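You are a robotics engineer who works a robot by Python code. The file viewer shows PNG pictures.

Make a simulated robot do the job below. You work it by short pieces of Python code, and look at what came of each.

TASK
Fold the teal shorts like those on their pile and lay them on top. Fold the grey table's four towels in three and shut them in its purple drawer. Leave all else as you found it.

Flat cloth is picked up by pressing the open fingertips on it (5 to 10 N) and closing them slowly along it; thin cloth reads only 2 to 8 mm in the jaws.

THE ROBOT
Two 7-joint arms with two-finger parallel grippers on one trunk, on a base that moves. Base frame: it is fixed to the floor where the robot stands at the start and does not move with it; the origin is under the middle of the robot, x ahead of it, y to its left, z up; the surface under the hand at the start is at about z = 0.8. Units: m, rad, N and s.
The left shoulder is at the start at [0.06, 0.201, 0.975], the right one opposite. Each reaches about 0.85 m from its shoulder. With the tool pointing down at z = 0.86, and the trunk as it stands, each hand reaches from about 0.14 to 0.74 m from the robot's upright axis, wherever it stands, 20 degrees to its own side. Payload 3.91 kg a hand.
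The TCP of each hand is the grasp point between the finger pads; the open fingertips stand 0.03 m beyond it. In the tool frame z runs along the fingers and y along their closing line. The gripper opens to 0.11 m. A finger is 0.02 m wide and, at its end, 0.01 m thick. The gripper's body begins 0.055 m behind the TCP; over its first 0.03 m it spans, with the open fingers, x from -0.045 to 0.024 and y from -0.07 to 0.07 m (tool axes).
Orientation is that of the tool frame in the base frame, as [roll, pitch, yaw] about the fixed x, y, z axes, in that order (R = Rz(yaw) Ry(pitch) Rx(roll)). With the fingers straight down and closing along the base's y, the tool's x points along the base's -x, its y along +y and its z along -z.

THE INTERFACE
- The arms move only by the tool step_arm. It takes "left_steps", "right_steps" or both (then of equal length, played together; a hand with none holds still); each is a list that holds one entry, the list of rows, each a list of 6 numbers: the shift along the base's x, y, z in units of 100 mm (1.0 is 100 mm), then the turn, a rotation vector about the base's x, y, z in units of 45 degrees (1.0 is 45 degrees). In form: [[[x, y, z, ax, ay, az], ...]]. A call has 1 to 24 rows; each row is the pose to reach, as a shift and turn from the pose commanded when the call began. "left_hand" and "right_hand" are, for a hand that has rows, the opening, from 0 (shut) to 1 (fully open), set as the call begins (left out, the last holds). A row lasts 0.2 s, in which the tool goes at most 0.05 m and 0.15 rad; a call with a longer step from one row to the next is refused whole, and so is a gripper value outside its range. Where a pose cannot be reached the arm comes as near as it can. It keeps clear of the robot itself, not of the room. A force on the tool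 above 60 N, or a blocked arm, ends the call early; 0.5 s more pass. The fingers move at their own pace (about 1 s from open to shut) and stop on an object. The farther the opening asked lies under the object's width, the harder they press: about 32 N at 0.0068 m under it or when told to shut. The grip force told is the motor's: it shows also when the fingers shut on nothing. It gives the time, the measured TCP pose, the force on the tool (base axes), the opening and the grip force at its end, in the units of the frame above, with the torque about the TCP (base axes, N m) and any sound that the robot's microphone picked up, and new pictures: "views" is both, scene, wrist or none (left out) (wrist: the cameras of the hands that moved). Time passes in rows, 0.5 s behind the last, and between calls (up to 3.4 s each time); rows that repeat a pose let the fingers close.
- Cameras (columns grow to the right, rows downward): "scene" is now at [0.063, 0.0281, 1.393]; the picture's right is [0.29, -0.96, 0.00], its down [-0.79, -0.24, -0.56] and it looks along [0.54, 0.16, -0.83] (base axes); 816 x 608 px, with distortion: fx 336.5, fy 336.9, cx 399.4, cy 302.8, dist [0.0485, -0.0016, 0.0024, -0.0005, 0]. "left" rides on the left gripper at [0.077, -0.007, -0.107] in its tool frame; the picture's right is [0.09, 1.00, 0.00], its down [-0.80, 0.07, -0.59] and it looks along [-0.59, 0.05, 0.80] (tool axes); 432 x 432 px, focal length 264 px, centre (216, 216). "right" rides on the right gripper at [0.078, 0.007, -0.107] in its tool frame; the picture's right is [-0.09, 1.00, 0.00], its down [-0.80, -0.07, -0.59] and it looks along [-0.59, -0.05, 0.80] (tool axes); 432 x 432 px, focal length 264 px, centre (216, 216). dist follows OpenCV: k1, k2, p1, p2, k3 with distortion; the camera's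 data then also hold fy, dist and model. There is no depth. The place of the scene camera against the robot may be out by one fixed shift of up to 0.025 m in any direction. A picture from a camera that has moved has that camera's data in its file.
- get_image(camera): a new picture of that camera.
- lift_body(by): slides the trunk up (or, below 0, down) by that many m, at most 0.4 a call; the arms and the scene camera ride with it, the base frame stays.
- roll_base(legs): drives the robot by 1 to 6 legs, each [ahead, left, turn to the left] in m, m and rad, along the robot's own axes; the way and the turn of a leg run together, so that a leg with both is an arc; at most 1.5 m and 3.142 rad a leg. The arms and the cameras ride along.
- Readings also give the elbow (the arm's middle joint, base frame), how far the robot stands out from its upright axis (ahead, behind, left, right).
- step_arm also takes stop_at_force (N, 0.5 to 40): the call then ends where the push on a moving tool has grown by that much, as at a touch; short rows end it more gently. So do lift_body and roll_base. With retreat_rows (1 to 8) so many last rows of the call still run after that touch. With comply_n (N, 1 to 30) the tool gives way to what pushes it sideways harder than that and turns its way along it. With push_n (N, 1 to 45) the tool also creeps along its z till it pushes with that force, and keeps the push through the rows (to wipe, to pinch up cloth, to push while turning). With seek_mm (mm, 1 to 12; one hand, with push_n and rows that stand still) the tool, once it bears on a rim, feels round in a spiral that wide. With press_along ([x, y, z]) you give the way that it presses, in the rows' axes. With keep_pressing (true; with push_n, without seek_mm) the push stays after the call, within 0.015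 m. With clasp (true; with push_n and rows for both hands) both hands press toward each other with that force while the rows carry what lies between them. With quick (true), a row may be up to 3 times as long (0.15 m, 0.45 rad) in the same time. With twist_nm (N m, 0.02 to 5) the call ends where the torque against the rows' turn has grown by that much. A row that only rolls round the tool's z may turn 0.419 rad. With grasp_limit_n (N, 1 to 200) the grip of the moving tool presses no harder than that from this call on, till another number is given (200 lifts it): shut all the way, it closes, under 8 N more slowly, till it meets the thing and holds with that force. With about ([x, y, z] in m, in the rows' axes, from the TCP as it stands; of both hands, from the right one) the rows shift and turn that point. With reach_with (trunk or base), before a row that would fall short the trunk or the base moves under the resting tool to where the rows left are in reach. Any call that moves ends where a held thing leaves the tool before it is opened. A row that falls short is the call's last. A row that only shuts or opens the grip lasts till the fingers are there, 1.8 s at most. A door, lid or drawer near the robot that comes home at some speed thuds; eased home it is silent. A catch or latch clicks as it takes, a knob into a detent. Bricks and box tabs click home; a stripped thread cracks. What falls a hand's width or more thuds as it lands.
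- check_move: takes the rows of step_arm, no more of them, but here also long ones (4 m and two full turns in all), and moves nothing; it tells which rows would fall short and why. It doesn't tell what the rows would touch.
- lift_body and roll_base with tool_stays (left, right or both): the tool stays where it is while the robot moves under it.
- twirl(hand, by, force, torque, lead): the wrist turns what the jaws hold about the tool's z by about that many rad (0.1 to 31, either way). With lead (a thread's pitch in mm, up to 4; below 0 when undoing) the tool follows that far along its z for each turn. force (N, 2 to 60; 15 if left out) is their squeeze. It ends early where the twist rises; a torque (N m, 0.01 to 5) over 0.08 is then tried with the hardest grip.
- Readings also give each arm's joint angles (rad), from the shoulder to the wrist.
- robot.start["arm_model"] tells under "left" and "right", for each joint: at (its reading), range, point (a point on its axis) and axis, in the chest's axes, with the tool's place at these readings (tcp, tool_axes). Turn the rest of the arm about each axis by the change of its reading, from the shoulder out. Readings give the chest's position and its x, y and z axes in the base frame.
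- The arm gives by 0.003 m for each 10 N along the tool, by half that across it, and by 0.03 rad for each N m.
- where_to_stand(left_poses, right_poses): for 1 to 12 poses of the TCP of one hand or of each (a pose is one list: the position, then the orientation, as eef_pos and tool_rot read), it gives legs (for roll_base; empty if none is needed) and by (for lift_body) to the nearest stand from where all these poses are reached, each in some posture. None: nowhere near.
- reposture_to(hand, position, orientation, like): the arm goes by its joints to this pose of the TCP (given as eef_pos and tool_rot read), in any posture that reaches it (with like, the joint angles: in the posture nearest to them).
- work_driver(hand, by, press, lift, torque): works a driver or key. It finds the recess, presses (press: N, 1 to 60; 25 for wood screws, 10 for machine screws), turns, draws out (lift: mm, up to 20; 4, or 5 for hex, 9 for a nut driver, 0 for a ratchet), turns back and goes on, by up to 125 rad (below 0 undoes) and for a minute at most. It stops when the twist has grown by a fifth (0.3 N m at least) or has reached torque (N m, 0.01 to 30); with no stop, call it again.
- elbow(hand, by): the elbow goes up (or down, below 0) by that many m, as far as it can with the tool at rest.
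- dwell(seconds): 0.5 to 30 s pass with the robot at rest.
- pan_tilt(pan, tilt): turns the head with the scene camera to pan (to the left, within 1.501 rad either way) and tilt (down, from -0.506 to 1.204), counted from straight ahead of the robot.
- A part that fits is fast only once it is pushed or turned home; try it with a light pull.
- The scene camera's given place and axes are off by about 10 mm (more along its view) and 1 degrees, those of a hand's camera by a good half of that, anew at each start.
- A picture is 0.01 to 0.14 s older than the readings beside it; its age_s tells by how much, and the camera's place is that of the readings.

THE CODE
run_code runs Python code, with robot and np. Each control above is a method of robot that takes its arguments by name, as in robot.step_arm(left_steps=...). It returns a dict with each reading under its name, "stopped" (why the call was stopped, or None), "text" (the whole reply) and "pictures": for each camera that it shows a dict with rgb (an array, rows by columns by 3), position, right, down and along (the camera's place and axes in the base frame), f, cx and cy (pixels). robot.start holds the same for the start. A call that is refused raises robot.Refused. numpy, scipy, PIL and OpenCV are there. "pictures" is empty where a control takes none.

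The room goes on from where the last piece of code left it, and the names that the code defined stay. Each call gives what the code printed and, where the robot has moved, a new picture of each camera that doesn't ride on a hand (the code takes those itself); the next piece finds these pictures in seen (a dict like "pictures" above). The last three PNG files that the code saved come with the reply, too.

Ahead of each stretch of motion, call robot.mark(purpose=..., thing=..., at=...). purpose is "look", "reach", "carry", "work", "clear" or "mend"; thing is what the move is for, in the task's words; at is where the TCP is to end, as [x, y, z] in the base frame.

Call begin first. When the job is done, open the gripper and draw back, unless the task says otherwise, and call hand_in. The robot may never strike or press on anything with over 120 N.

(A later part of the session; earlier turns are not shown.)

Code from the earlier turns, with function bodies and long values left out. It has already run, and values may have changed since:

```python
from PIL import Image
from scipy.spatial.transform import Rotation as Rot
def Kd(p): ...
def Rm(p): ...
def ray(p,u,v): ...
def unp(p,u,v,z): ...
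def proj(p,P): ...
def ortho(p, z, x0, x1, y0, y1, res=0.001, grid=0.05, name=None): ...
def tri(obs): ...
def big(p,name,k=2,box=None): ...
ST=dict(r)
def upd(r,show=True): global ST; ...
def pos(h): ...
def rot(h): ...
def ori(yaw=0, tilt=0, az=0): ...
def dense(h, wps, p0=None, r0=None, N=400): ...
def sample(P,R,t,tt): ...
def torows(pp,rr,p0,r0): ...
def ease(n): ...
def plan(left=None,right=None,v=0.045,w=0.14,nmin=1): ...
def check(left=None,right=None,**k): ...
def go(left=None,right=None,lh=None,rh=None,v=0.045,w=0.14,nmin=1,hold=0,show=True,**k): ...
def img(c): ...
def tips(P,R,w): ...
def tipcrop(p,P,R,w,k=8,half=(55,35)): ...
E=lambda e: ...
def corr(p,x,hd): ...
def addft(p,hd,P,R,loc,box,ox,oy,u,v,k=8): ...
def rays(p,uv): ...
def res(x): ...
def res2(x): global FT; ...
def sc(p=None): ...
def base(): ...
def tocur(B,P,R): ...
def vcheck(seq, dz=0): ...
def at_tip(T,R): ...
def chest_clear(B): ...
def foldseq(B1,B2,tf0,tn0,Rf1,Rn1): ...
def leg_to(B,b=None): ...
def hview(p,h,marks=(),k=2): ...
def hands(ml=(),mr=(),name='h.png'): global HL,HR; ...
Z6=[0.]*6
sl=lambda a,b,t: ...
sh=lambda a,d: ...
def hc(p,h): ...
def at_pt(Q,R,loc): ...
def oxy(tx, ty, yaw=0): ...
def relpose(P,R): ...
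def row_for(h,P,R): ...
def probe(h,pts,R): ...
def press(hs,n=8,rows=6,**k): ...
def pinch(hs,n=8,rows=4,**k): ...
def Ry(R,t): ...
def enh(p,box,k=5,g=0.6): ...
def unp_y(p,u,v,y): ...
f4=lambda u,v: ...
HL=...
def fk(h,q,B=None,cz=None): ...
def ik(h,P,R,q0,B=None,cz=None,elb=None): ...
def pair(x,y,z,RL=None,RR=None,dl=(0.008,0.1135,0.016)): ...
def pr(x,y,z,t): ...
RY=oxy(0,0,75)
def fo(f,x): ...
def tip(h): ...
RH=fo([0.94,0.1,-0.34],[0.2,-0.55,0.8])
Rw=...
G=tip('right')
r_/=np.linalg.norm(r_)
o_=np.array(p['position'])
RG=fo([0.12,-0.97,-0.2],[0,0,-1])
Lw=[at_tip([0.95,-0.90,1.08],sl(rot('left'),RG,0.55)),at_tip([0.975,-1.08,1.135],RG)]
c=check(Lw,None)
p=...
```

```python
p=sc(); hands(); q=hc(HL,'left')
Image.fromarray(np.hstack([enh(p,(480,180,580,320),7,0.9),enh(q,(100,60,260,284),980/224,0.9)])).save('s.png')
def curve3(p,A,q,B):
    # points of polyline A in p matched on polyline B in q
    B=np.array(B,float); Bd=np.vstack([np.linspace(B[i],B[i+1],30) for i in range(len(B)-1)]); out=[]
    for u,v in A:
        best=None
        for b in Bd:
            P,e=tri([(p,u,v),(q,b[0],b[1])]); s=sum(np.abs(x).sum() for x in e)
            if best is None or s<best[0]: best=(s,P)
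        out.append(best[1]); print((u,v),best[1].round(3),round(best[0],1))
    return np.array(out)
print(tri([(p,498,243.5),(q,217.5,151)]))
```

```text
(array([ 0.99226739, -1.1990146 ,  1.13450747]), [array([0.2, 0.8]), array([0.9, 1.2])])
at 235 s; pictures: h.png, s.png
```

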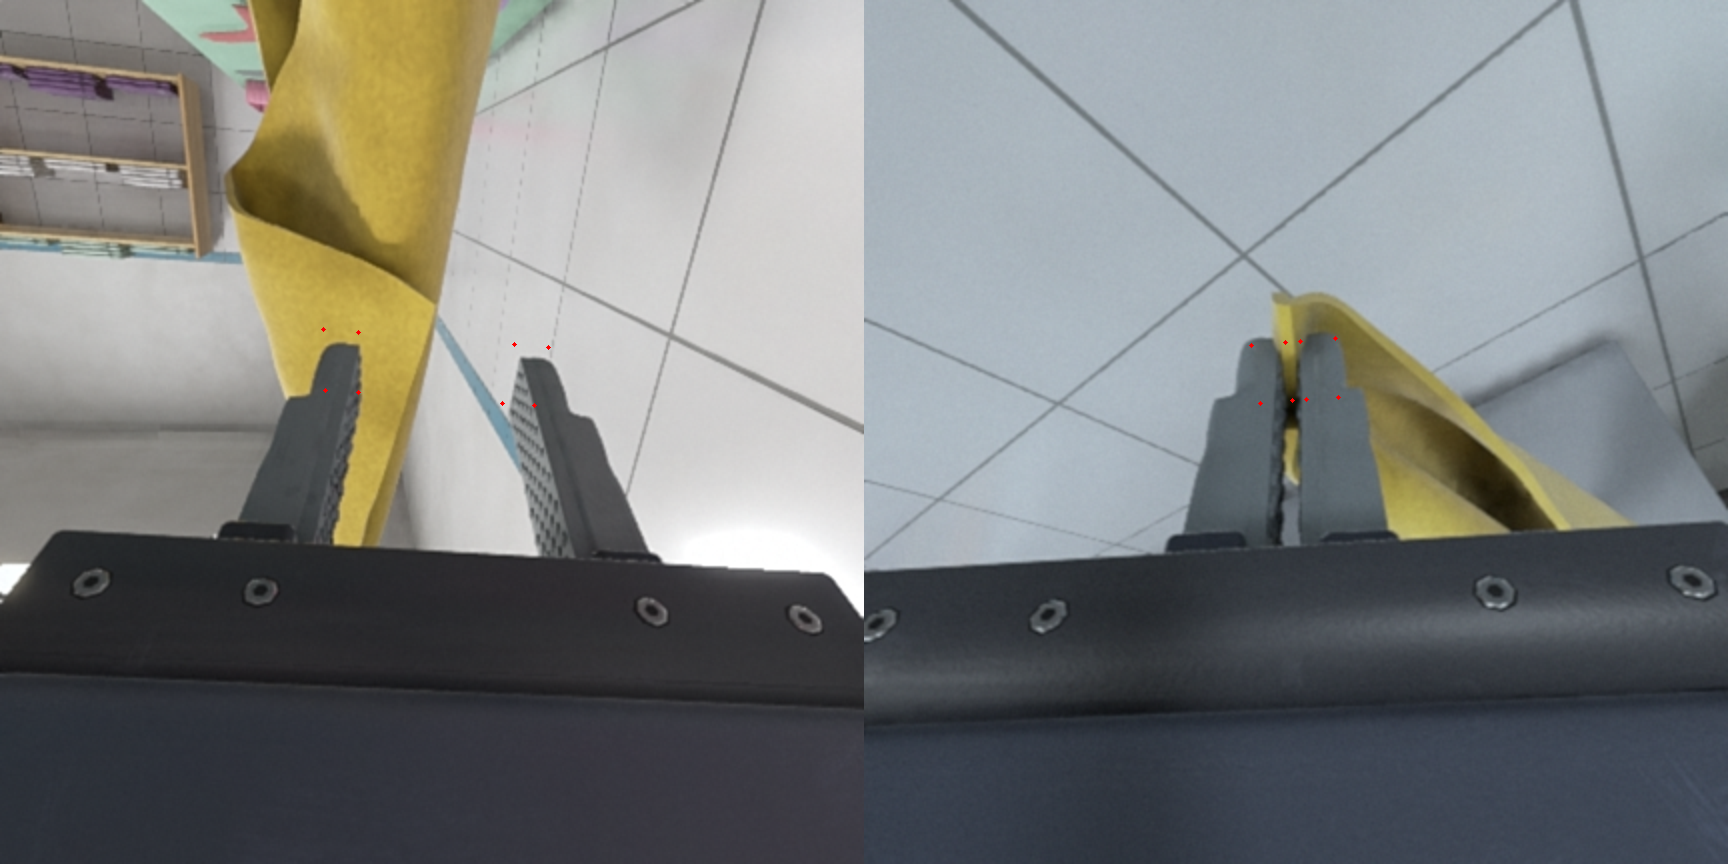

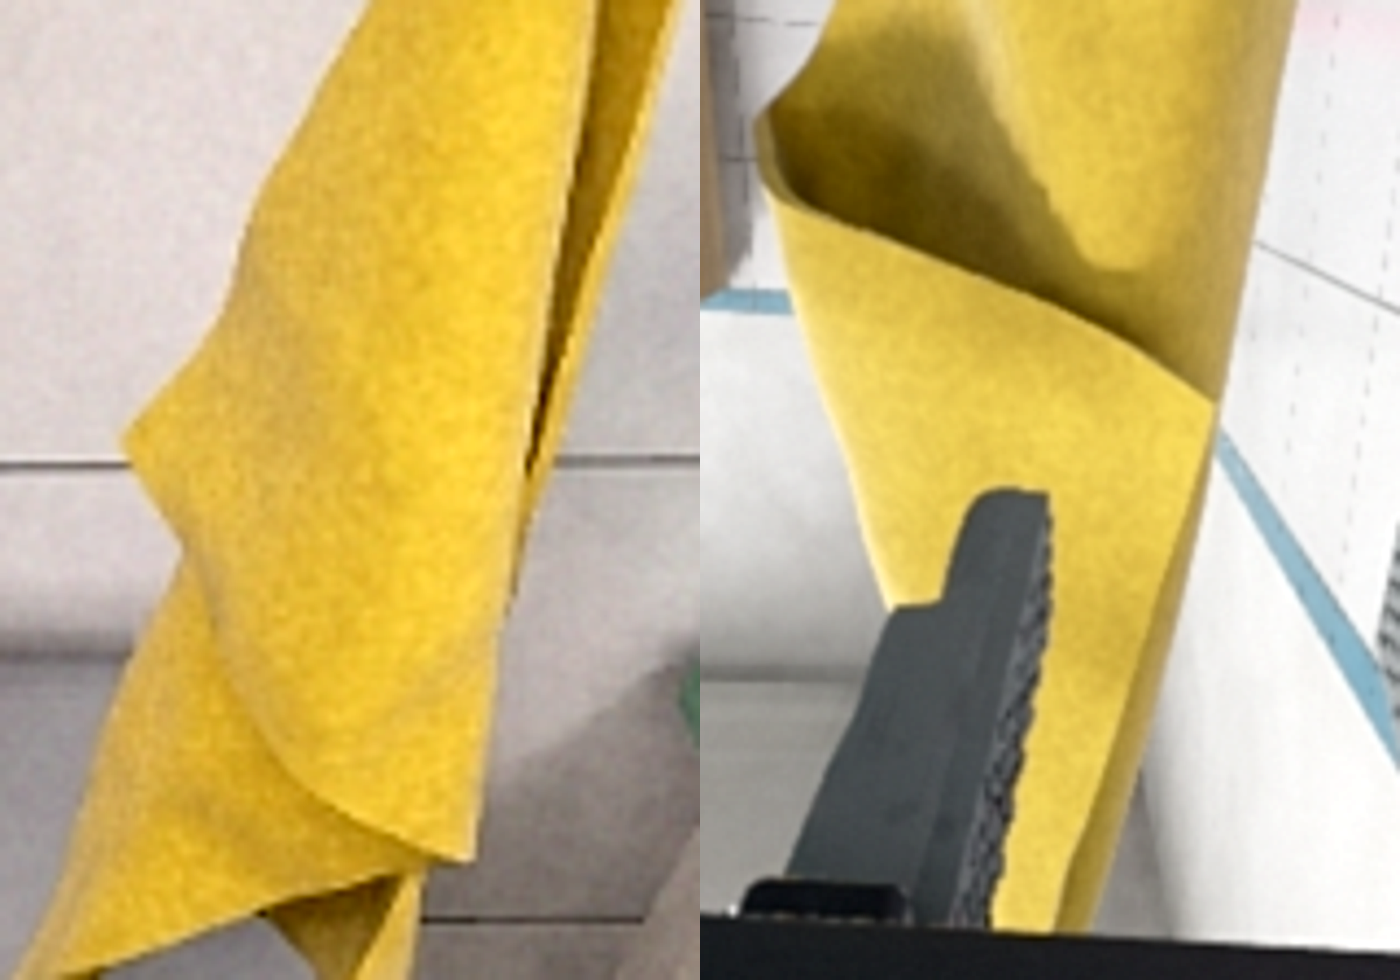

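```python
f1=lambda L:[(480+u/7-.5,180+v/7-.5) for u,v in L]
f2=lambda L:[(100+(u-700)/4.375-.5,60+v/4.375-.5) for u,v in L]
print('long'); E1=curve3(p,f1([(122,440),(150,495),(183,545),(215,630),(245,700),(300,780),(380,828),(470,860)]),q,f2([(1217,402),(1130,345),(1030,298),(900,245),(810,213),(770,190),(757,150),(760,115)]))
print('short'); E2=curve3(p,f1([(122,440),(170,385),(215,330),(240,255),(275,165),(360,5)]),q,f2([(1217,402),(1180,510),(1150,600),(1115,720),(1075,850),(1060,930)]))
print('silh'); E3=curve3(p,f1([(183,545),(130,665),(85,785),(20,950)]),q,f2([(1217,402),(1255,240),(1297,0),(1340,-250)]))
```

```text
long
(496.92857142857144, 242.35714285714286) [ 0.993 -1.197  1.135] 5.4
(500.92857142857144, 250.21428571428572) [ 0.981 -1.204  1.129] 0.0
(505.64285714285717, 257.3571428571429) [ 0.967 -1.211  1.122] 0.3
(510.2142857142857, 269.5) [ 0.942 -1.217  1.114] 0.3
(514.5, 279.5) [ 0.921 -1.222  1.108] 0.5
(522.3571428571429, 290.92857142857144) [ 0.897 -1.232  1.102] 0.1
(533.7857142857143, 297.7857142857143) [ 0.885 -1.251  1.096] 0.0
(546.6428571428571, 302.3571428571429) [ 0.879 -1.274  1.09 ] 0.0
short
(496.92857142857144, 242.35714285714286) [ 0.988 -1.194  1.142] 0.0
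(503.7857142857143, 234.5) [ 0.984 -1.202  1.164] 0.2
(510.2142857142857, 226.64285714285714) [ 0.981 -1.208  1.184] 0.0
(513.7857142857143, 215.92857142857144) [ 0.975 -1.207  1.21 ] 0.0
(518.7857142857143, 203.07142857142858) [ 0.968 -1.206  1.24 ] 0.3
(530.9285714285714, 180.21428571428572) [ 0.961 -1.212  1.284] 0.2
silh
(505.64285714285717, 257.3571428571429) [ 1.002 -1.225  1.093] 0.0
(498.07142857142856, 274.5) [ 1.006 -1.221  1.041] 0.4
(491.64285714285717, 291.6428571428571) [ 1.001 -1.214  1.003] 19.2
(482.35714285714283, 315.2142857142857) [ 0.976 -1.19   0.992] 90.9
at 235 s; pictures: none, as the robot has not moved
```

```python
Rz=lambda a:Rot.from_euler('z',a,degrees=True)
RH2=Rz(65)*RH
RG=fo([-0.05,-0.96,-0.26],[0,0,-1])
Rw=[at_tip([0.90,-1.235,1.36],RH2)]
Lw=[at_tip([0.872,-1.11,1.155],RG)]
c=check(Lw,Rw)
if 'every row' in c['text']:
    r=go(Lw,Rw,w=0.11,lh=0.3)
    p=sc(); hands()
```

```text
n 10 right hand would fall short: row 10 (row 10: joint 1, 7 at its end (1 is at the shoulder); short by 0.001 m and 0.07 rad; another posture of the arm reaches the last pose; with reach_with the robot looks for a place from which the rows are in reach)
at 235 s; pictures: scene
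```

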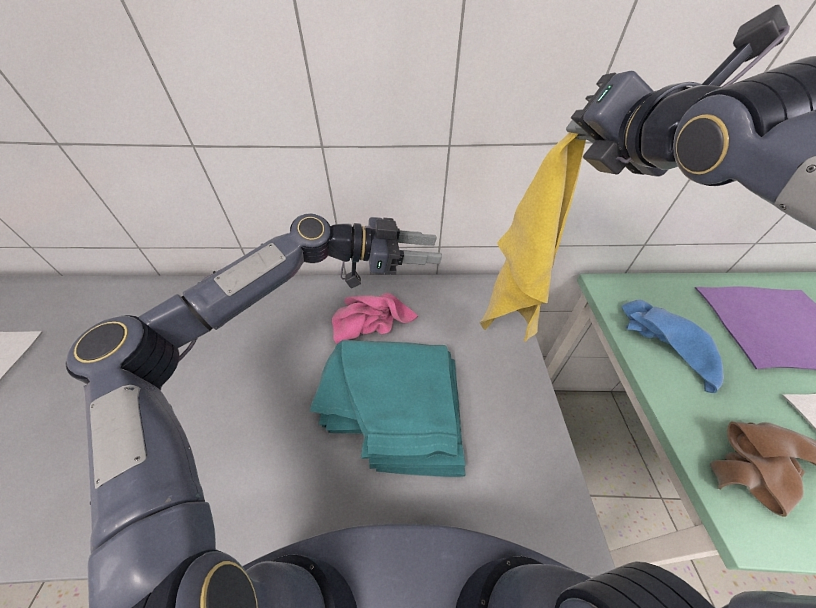

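```python
RH2=Rz(63)*RH*Rz(10)
Rw=[at_tip([0.90,-1.23,1.36],RH2)]
c=check(Lw,Rw)
if 'every row' in c['text']:
    r=go(Lw,Rw,w=0.11,lh=0.3)
    p=sc(); hands()
```

```text
n 9 every row is in reach
t 240.5 stopped None base [0.3781, -1.0133, -0.001] chest z 1.1251
  left [0.8737, -1.0812, 1.1628] [-3.14, 1.309, 1.524] F [1.5, 0.2, -0.4] w 0.0333 g 0.1 el [0.715, -0.621, 1.181]
  right [0.8889, -1.2563, 1.3693] [-2.035, -0.719, -0.047] F [0.2, 0.0, -1.1] w 0.0042 g 32.0 el [0.592, -1.5, 1.233]
  ! left joints allow a turn about the tool's z of: [2.443, -5.061]
  ! right joints allow a turn about the tool's z of: [6.283, 0.0]
at 242 s; pictures: scene, h.png
```

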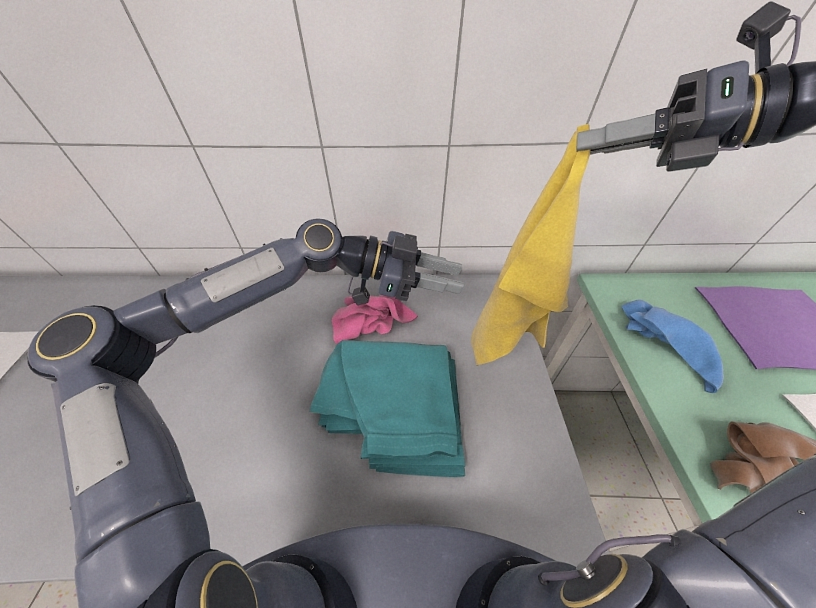

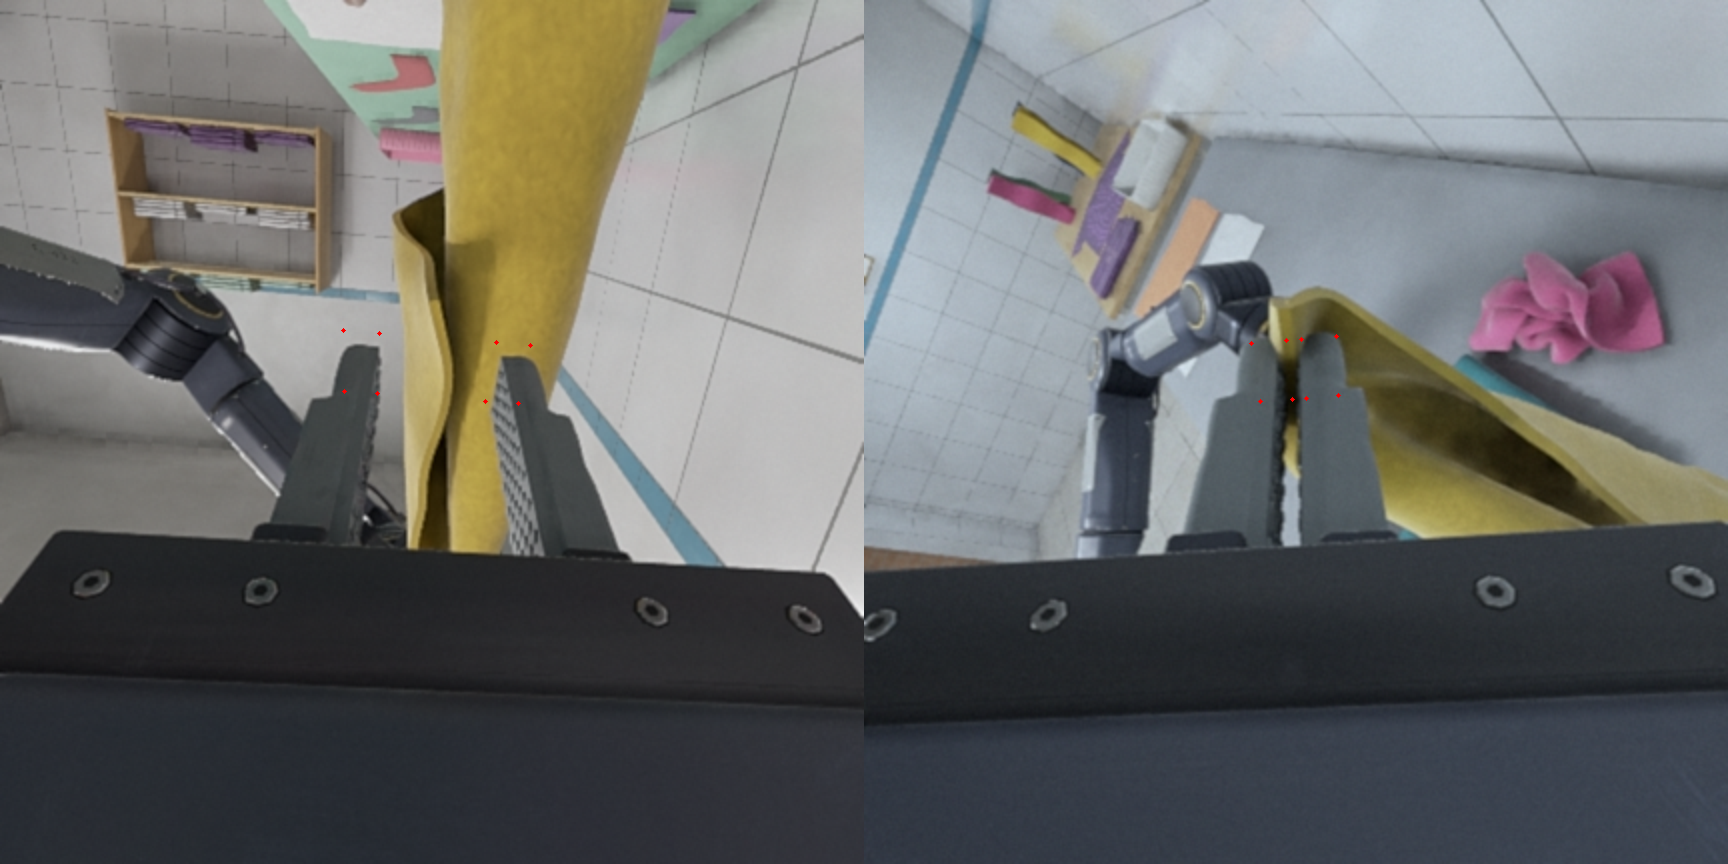

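```python
p=sc(); hands(); q=hc(HL,'left')
Image.fromarray(np.hstack([enh(p,(470,220,570,360),7,0.9),enh(q,(150,60,310,284),980/224,0.9)])).save('s.png')
Bq=np.array([(397,215),(415,240),(432,265),(437,300),(448,340),(451,375),(440,420),(428,470),(418,545)])/2-.5
E=curve3(p,[(498,288),(507,290),(520,295),(503,272),(510,253)],q,Bq)
print(proj(q,E)*2)
```

```text
(498, 288) [ 0.869 -1.175  1.139] 0.1
(507, 290) [ 0.867 -1.191  1.135] 0.1
(520, 295) [ 0.864 -1.214  1.127] 0.0
(503, 272) [ 0.877 -1.179  1.168] 0.0
(510, 253) [ 0.872 -1.179  1.213] 0.1
[[435.75860118 297.65075377]
 [434.04789137 284.59242548]
 [428.73052359 260.57820478]
 [449.6268802  369.16003717]
 [427.75668112 465.40225147]]
at 243 s; pictures: h.png, s.png
```

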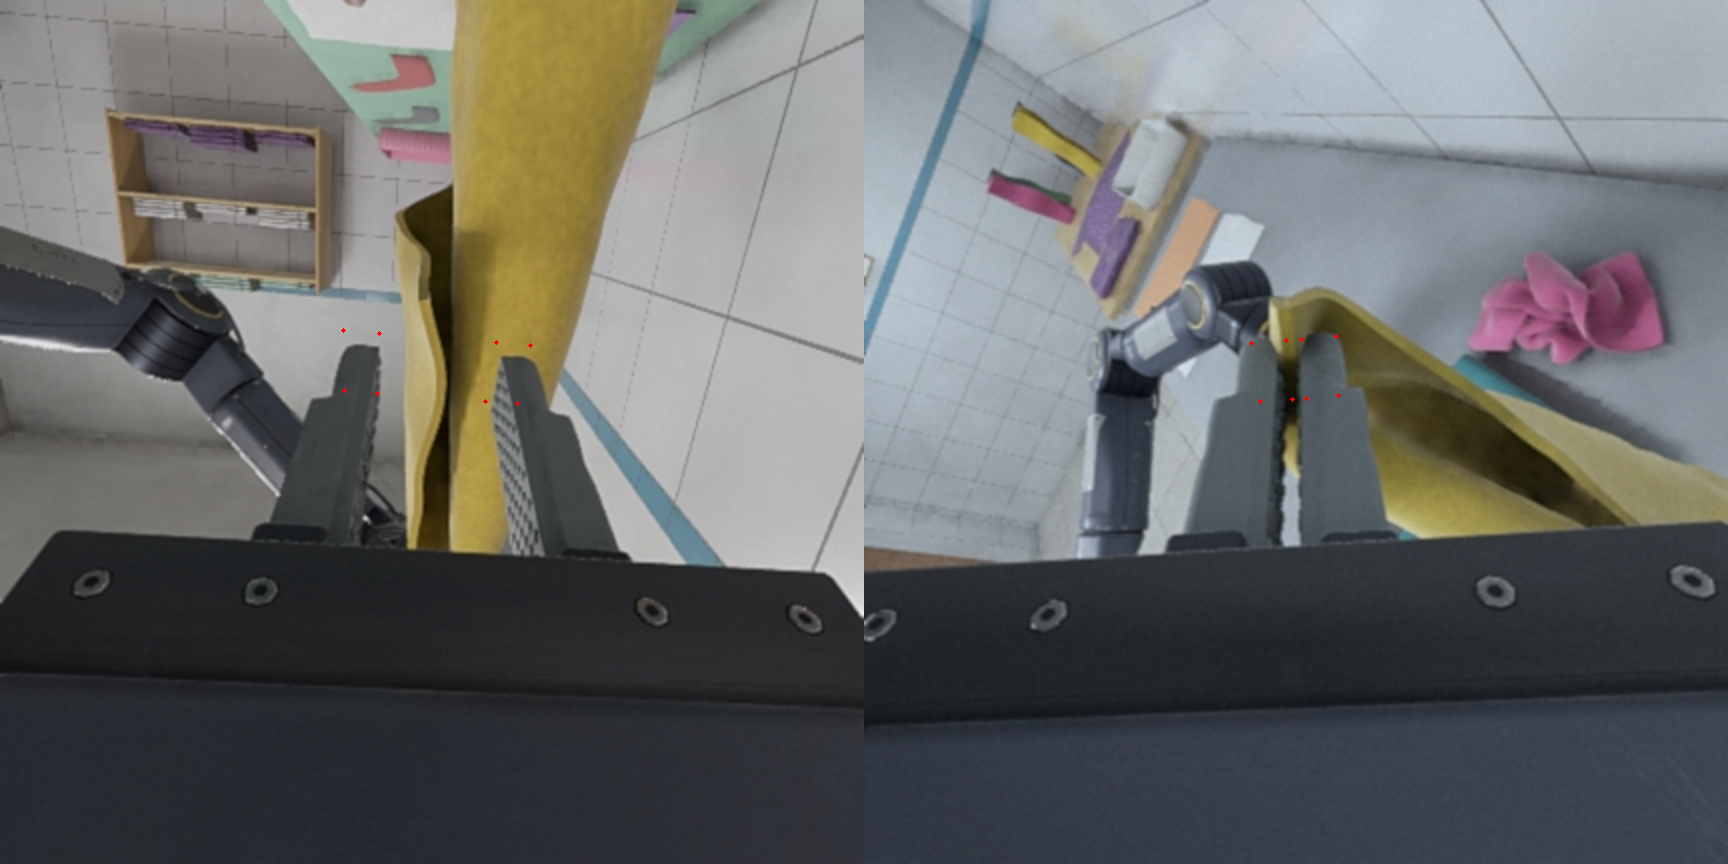

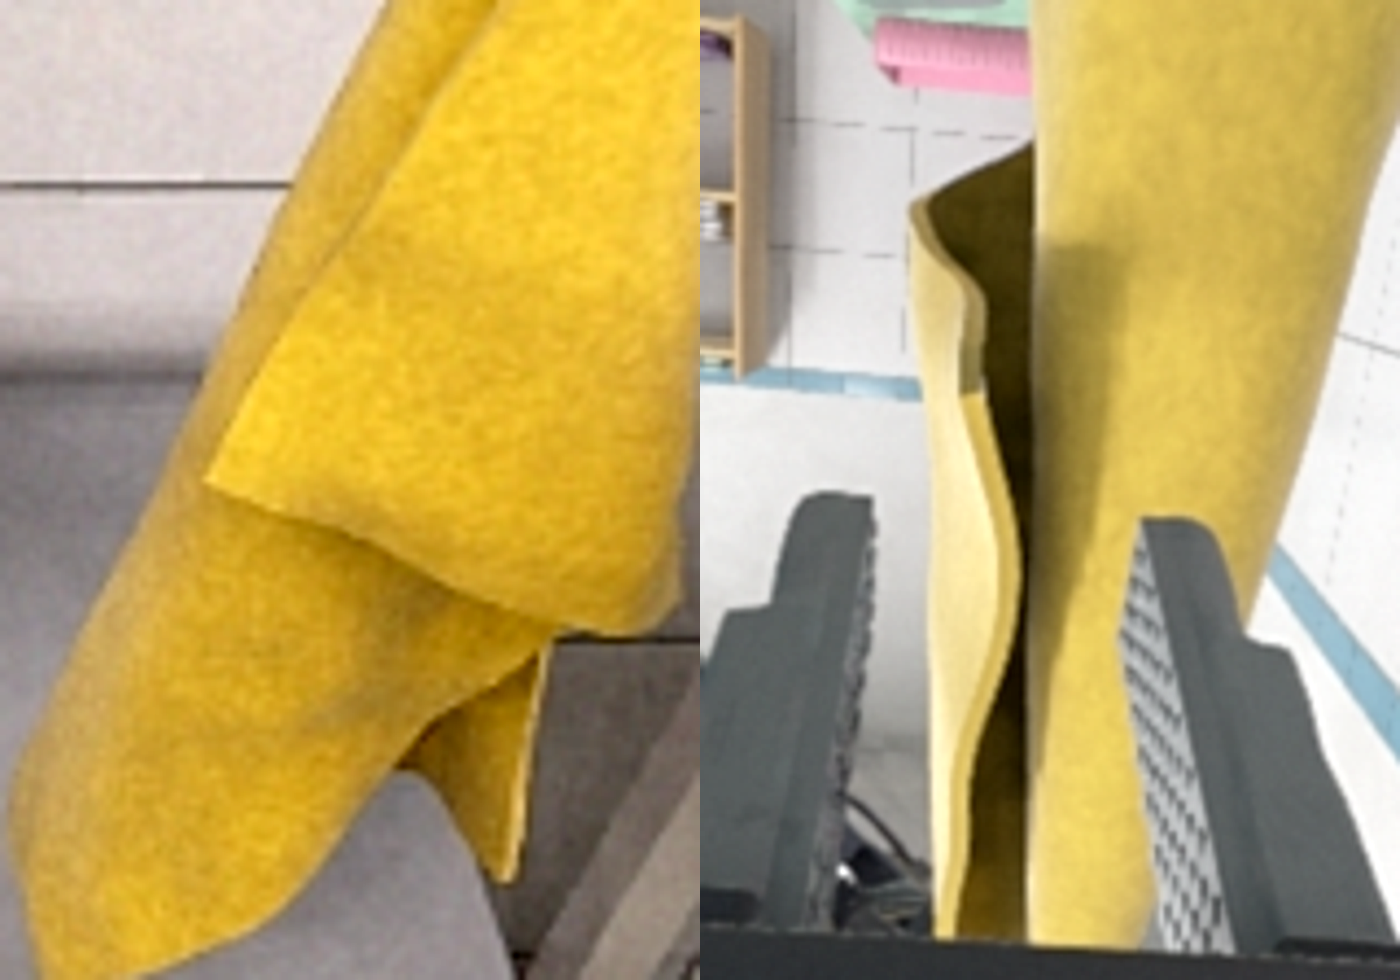

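```python
T=np.array([0.8645,-1.199,1.152]); f=RG.apply([0,0,1])
Lw=[at_tip(T-0.045*f,RG),at_tip(T,RG)]
robot.mark(purpose='reach',thing='yellow towel',at=[float(x) for x in Lw[-1][0]])
r=go(Lw,None,v=0.025,lh=0.27)
p=sc(); hands(); q=hc(HL,'left')
Image.fromarray(np.hstack([enh(p,(470,220,570,360),7,0.9),enh(q,(150,60,310,284),980/224,0.9)])).save('s.png')
```

```text
t 244.2 stopped None base [0.3781, -1.0132, -0.001] chest z 1.1251
  left [0.8655, -1.171, 1.16] [-3.135, 1.309, 1.527] F [1.3, 0.2, 0.2] w 0.0294 g 0.0 el [0.748, -0.687, 1.195]
  right [0.889, -1.2567, 1.3694] [-2.033, -0.721, -0.049] F [0.2, 0.1, -1.2] w 0.0042 g 32.0 el [0.592, -1.5, 1.233]
  ! left joints allow a turn about the tool's z of: [2.443, -5.061]
at 246 s; pictures: scene, h.png, s.png
```

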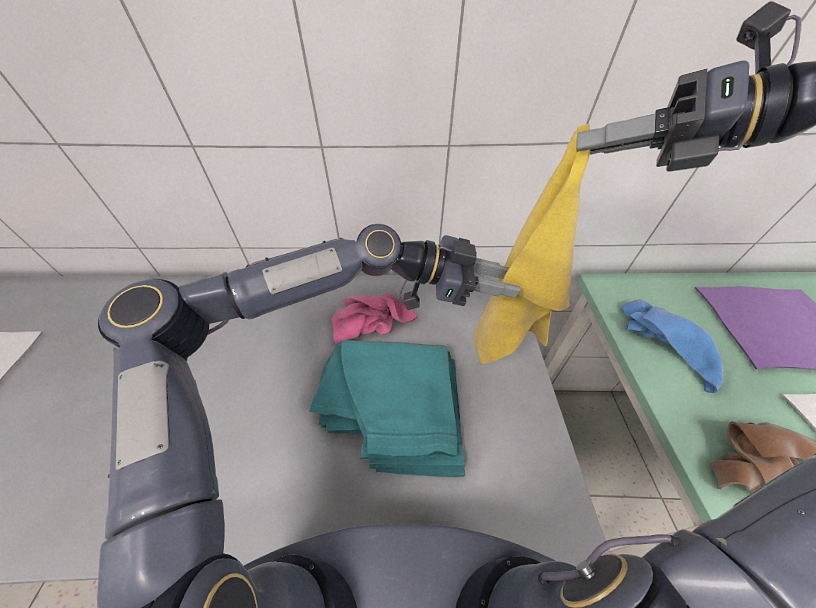

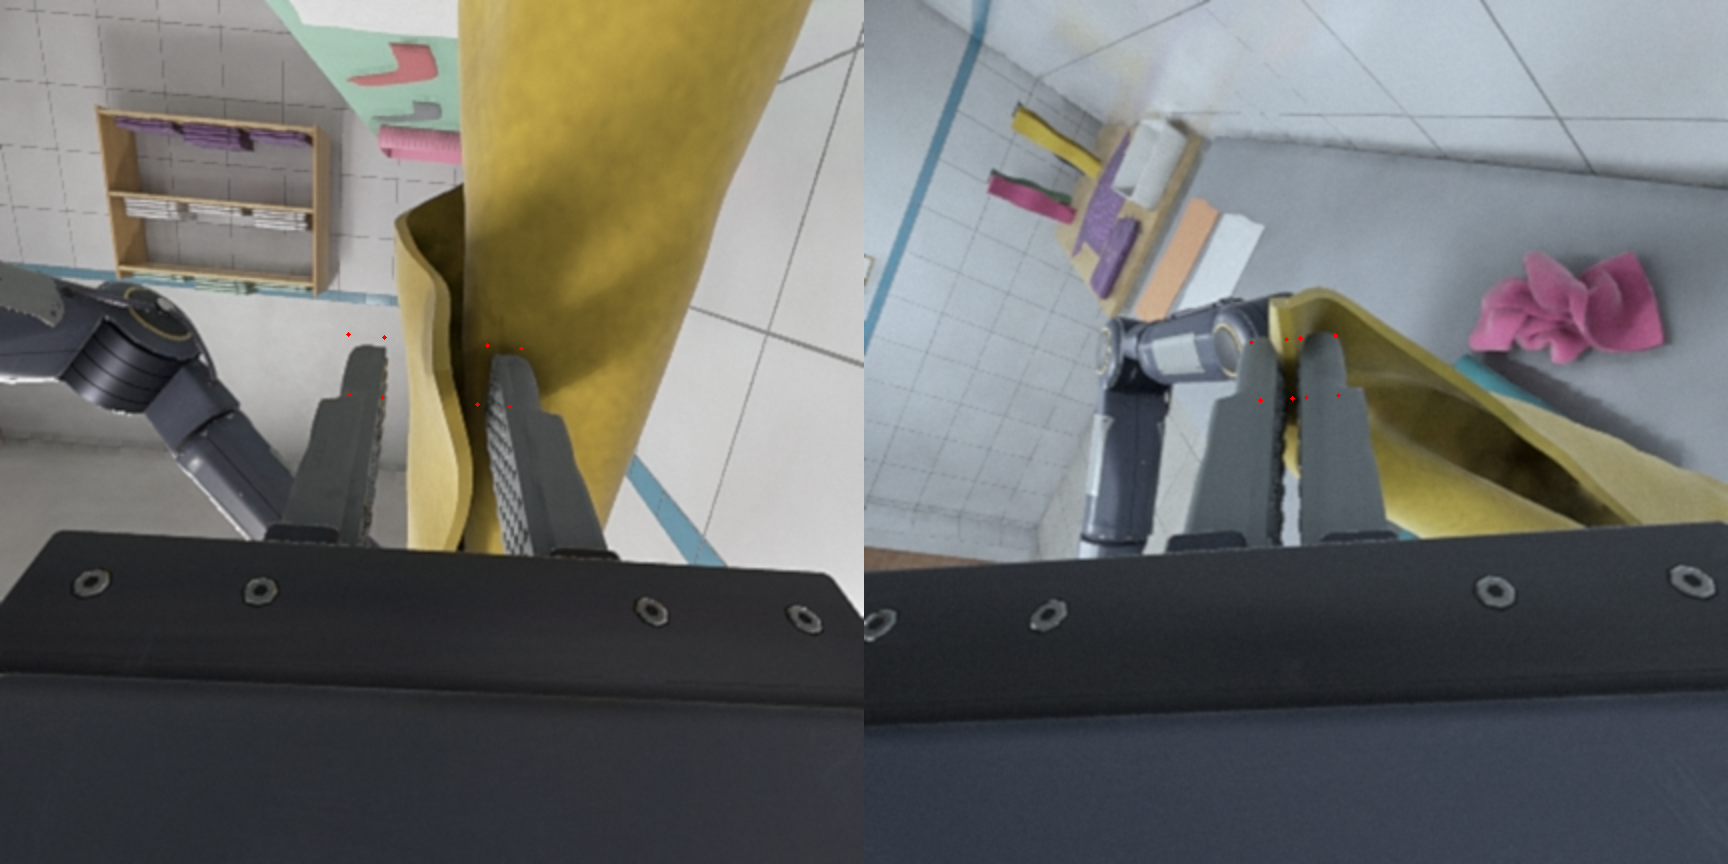

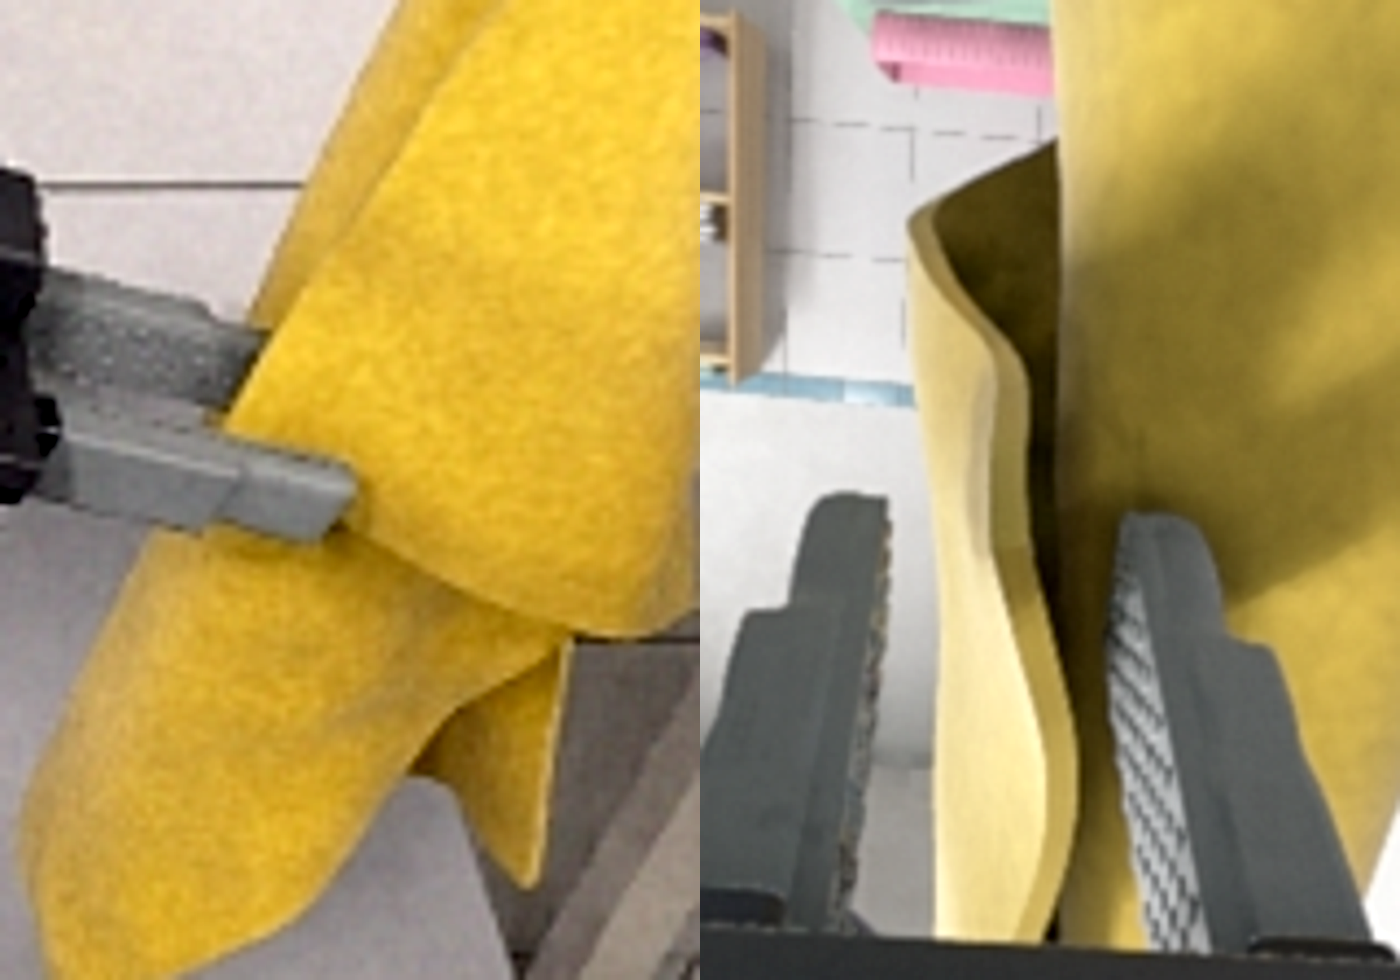

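```python
RL0=oxy(0,0,-90);RR0=oxy(0,0,90)
r=upd(robot.step_arm(left_steps=[[Z6]],left_hand=0))
RLe,RRe=Ry(RL0,65),Ry(RR0,65)
G0,L0=tip('right'),tip('left'); G1=np.array([0.93,-1.122,1.35]); d0=L0-G0; d1=np.array([0,0.216,0])
Lw=[];Rw=[]
for s in(0.25,0.5,0.75,1):
    a=np.arccos(d0@d1/np.linalg.norm(d0)/np.linalg.norm(d1)); d=(np.sin((1-s)*a)*d0+np.sin(s*a)*d1)/np.sin(a)
    if s<1: d*=0.207/np.linalg.norm(d)
    g=G0+(G1-G0)*s
    Lw.append(at_tip(g+d,sl(rot('left'),RLe,s)));Rw.append(at_tip(g,sl(rot('right'),RRe,s)))
c=check(Lw,Rw)
if 'every row' in c['text'] and ST['left_gripper_width']>0.0012:
    robot.mark(purpose='work',thing='yellow towel',at=[float(x) for x in Lw[-1][0]])
    r=go(Lw,Rw)
p=sc(); hands()
```

```text
t 248.7 stopped None base [0.3781, -1.0133, -0.001] chest z 1.1251
  left [0.8657, -1.1702, 1.1603] [-3.133, 1.307, 1.522] F [1.2, 0.2, -0.7] w 0.0029 g 32.6 el [0.748, -0.687, 1.195]
  right [0.889, -1.2567, 1.3694] [-2.033, -0.721, -0.049] F [0.0, 0.0, -1.2] w 0.0042 g 32.1 el [0.592, -1.5, 1.233]
  ! left joints allow a turn about the tool's z of: [2.443, -5.061]
n 14 every row is in reach
t 253.3 stopped None base [0.3781, -1.0133, -0.001] chest z 1.125
  left [0.9029, -0.9059, 1.3621] [2.009, -0.005, 1.574] F [0.3, -0.2, -1.6] w 0.0029 g 32.1 el [0.493, -0.689, 1.435]
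  right [0.9028, -1.1217, 1.3633] [-2.007, -0.005, -1.566] F [0.0, 0.0, -1.0] w 0.0042 g 32.3 el [0.458, -1.299, 1.453]
  ! left joints allow a turn about the tool's z of: [2.443, -3.491]
  ! right joints allow a turn about the tool's z of: [4.712, -2.443]
at 255 s; pictures: scene, h.png
```

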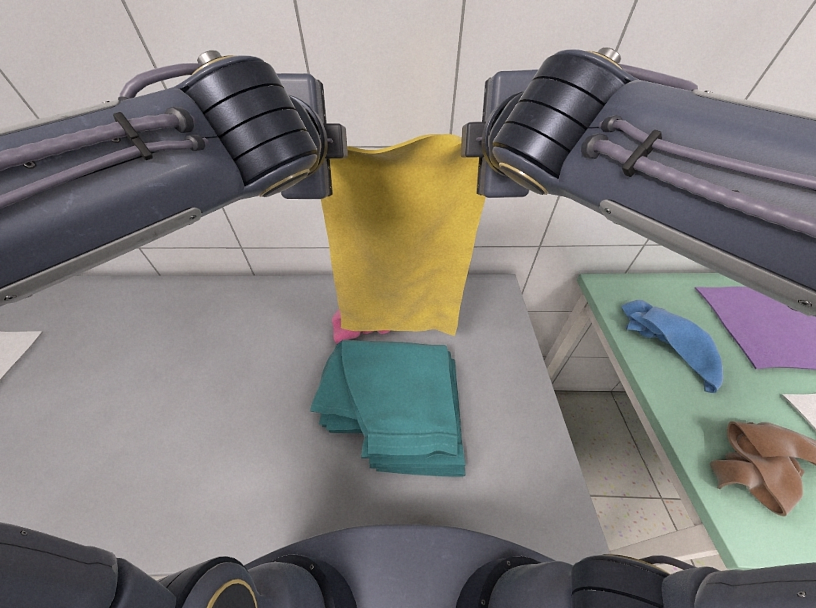

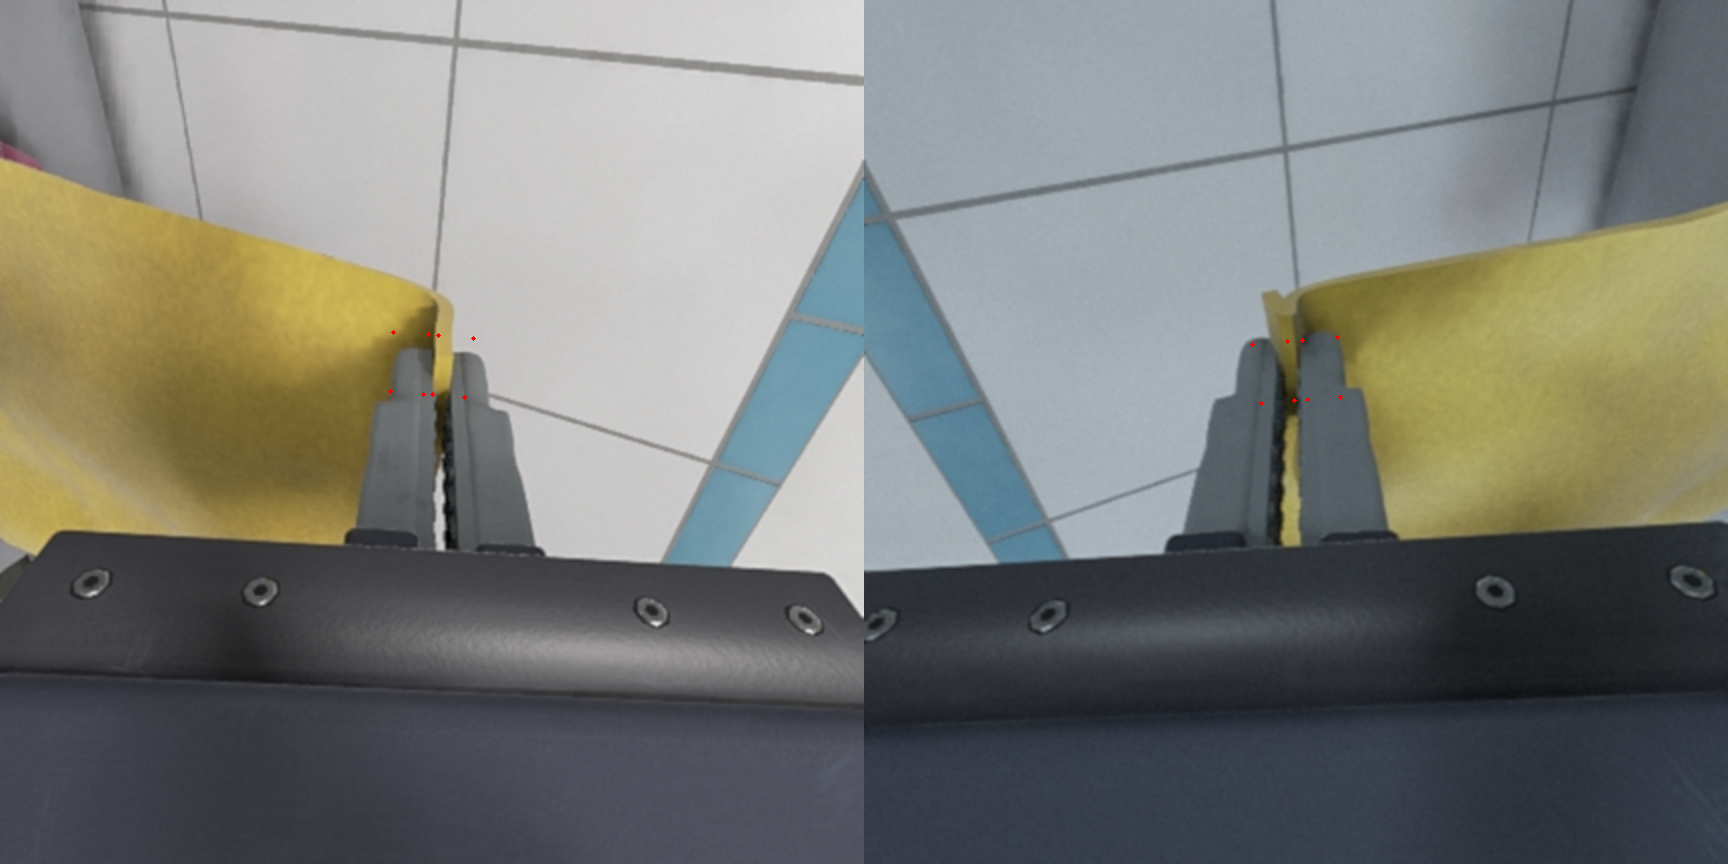

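```python
def unp_x(p,u,v,x):
    r=ray(p,u,v); o=np.array(p['position']); return o+r*(x-o[0])/r[0]
print(unp_x(p,342,330,0.935),unp_x(p,457,335,0.935),tip('left'),tip('right'))
def two(x,y,z,t,w=0.222,yaw=0,lean=0):
    d=Rz(yaw).apply([0,w/2,0]); c=np.array([x,y,z])
    return at_tip(c+d,Rz(yaw)*Ry(oxy(0,-lean,-90),t)),at_tip(c-d,Rz(yaw)*Ry(oxy(0,lean,90),t))
B2=(0.09,-0.59,0.0)
seq=[two(0.62,-0.59,1.25,65),two(0.78,-0.59,1.09,60),two(0.96,-0.59,0.95,50),two(0.88,-0.59,0.92,50),two(0.80,-0.59,0.83,58)]
c=vcheck([(B2,l,r) for l,r in seq])
```

```text
[ 0.935      -0.87074191  0.93368815] [ 0.935      -1.13798113  0.91386178] [ 0.93006512 -0.90574932  1.34937075] [ 0.92999086 -1.12163296  1.35062511]
every row is in reach
at 256 s; pictures: scene
```

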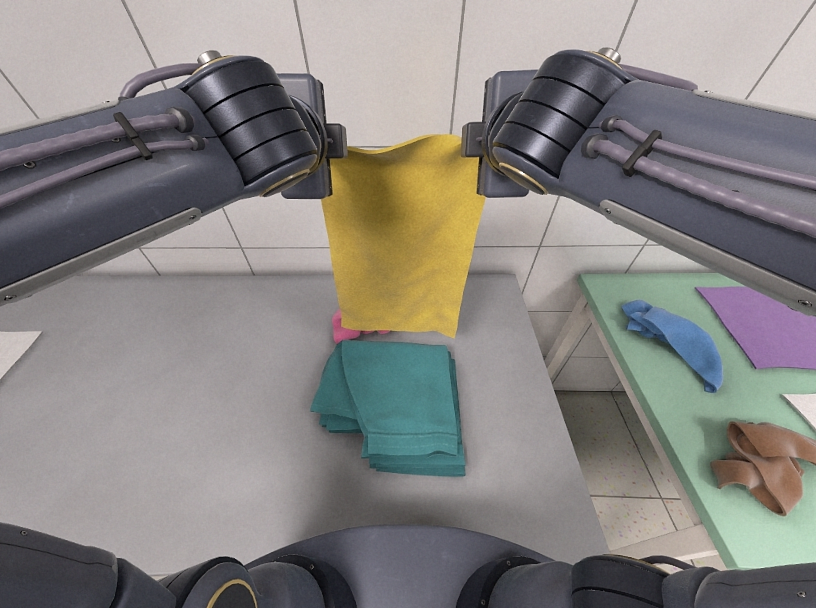

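```python
B2=(0.07,-0.59,0.0)
robot.mark(purpose='carry',thing='yellow towel',at=[0.595,-0.70,1.363])
r=upd(robot.roll_base(legs=[leg_to(B2)]))
YC=-0.59
seq=[two(0.618,YC,1.255,65),two(0.665,YC,1.195,64),two(0.80,YC,1.075,58),two(0.955,YC,0.955,50)]
c=check([s[0] for s in seq],[s[1] for s in seq],v=0.032)
```

```text
t 259.1 stopped None base [0.0778, -0.58, -0.012] chest z 1.125
  left [0.5976, -0.4777, 1.3621] [2.009, -0.005, 1.567] F [0.0, 0.3, -1.7] w 0.0029 g 32.1 el [0.189, -0.257, 1.435]
  right [0.5964, -0.6936, 1.3624] [-2.009, -0.005, -1.572] F [-0.1, 0.3, -1.1] w 0.0042 g 31.7 el [0.149, -0.866, 1.453]
n 21 every row is in reach
at 260 s; pictures: scene
```

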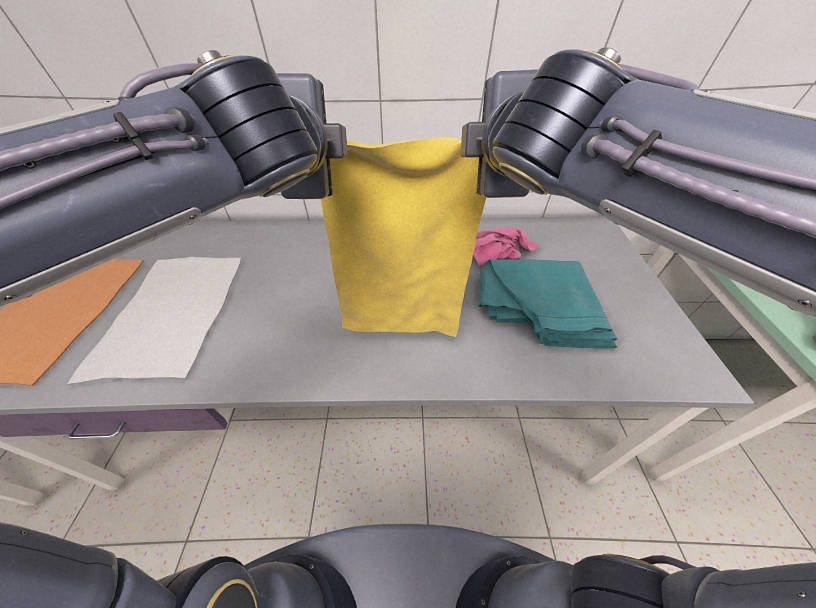

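```python
robot.mark(purpose='work',thing='yellow towel',at=[float(x) for x in seq[-1][1][0]])
r=go([s[0] for s in seq],[s[1] for s in seq],v=0.032)
p=sc(); hands(); o=ortho(p,0.803,0.5,1.1,-0.9,-0.3,0.0007,0.05,'o.png')
```

```text
t 265.4 stopped None base [0.0779, -0.5801, -0.012] chest z 1.1244
  left [0.9315, -0.4788, 0.9749] [2.264, 0.004, 1.566] F [0.0, -0.5, -1.0] w 0.0029 g 32.3 el [0.475, -0.382, 1.143]
  right [0.9311, -0.7008, 0.9748] [-2.265, 0.0, -1.569] F [-0.3, 0.5, -0.6] w 0.0042 g 32.5 el [0.46, -0.694, 1.148]
  ! left joints allow a turn about the tool's z of: [1.92, -4.014]
  ! right joints allow a turn about the tool's z of: [1.396, -4.712]
at 266 s; pictures: scene, h.png, o.png
```

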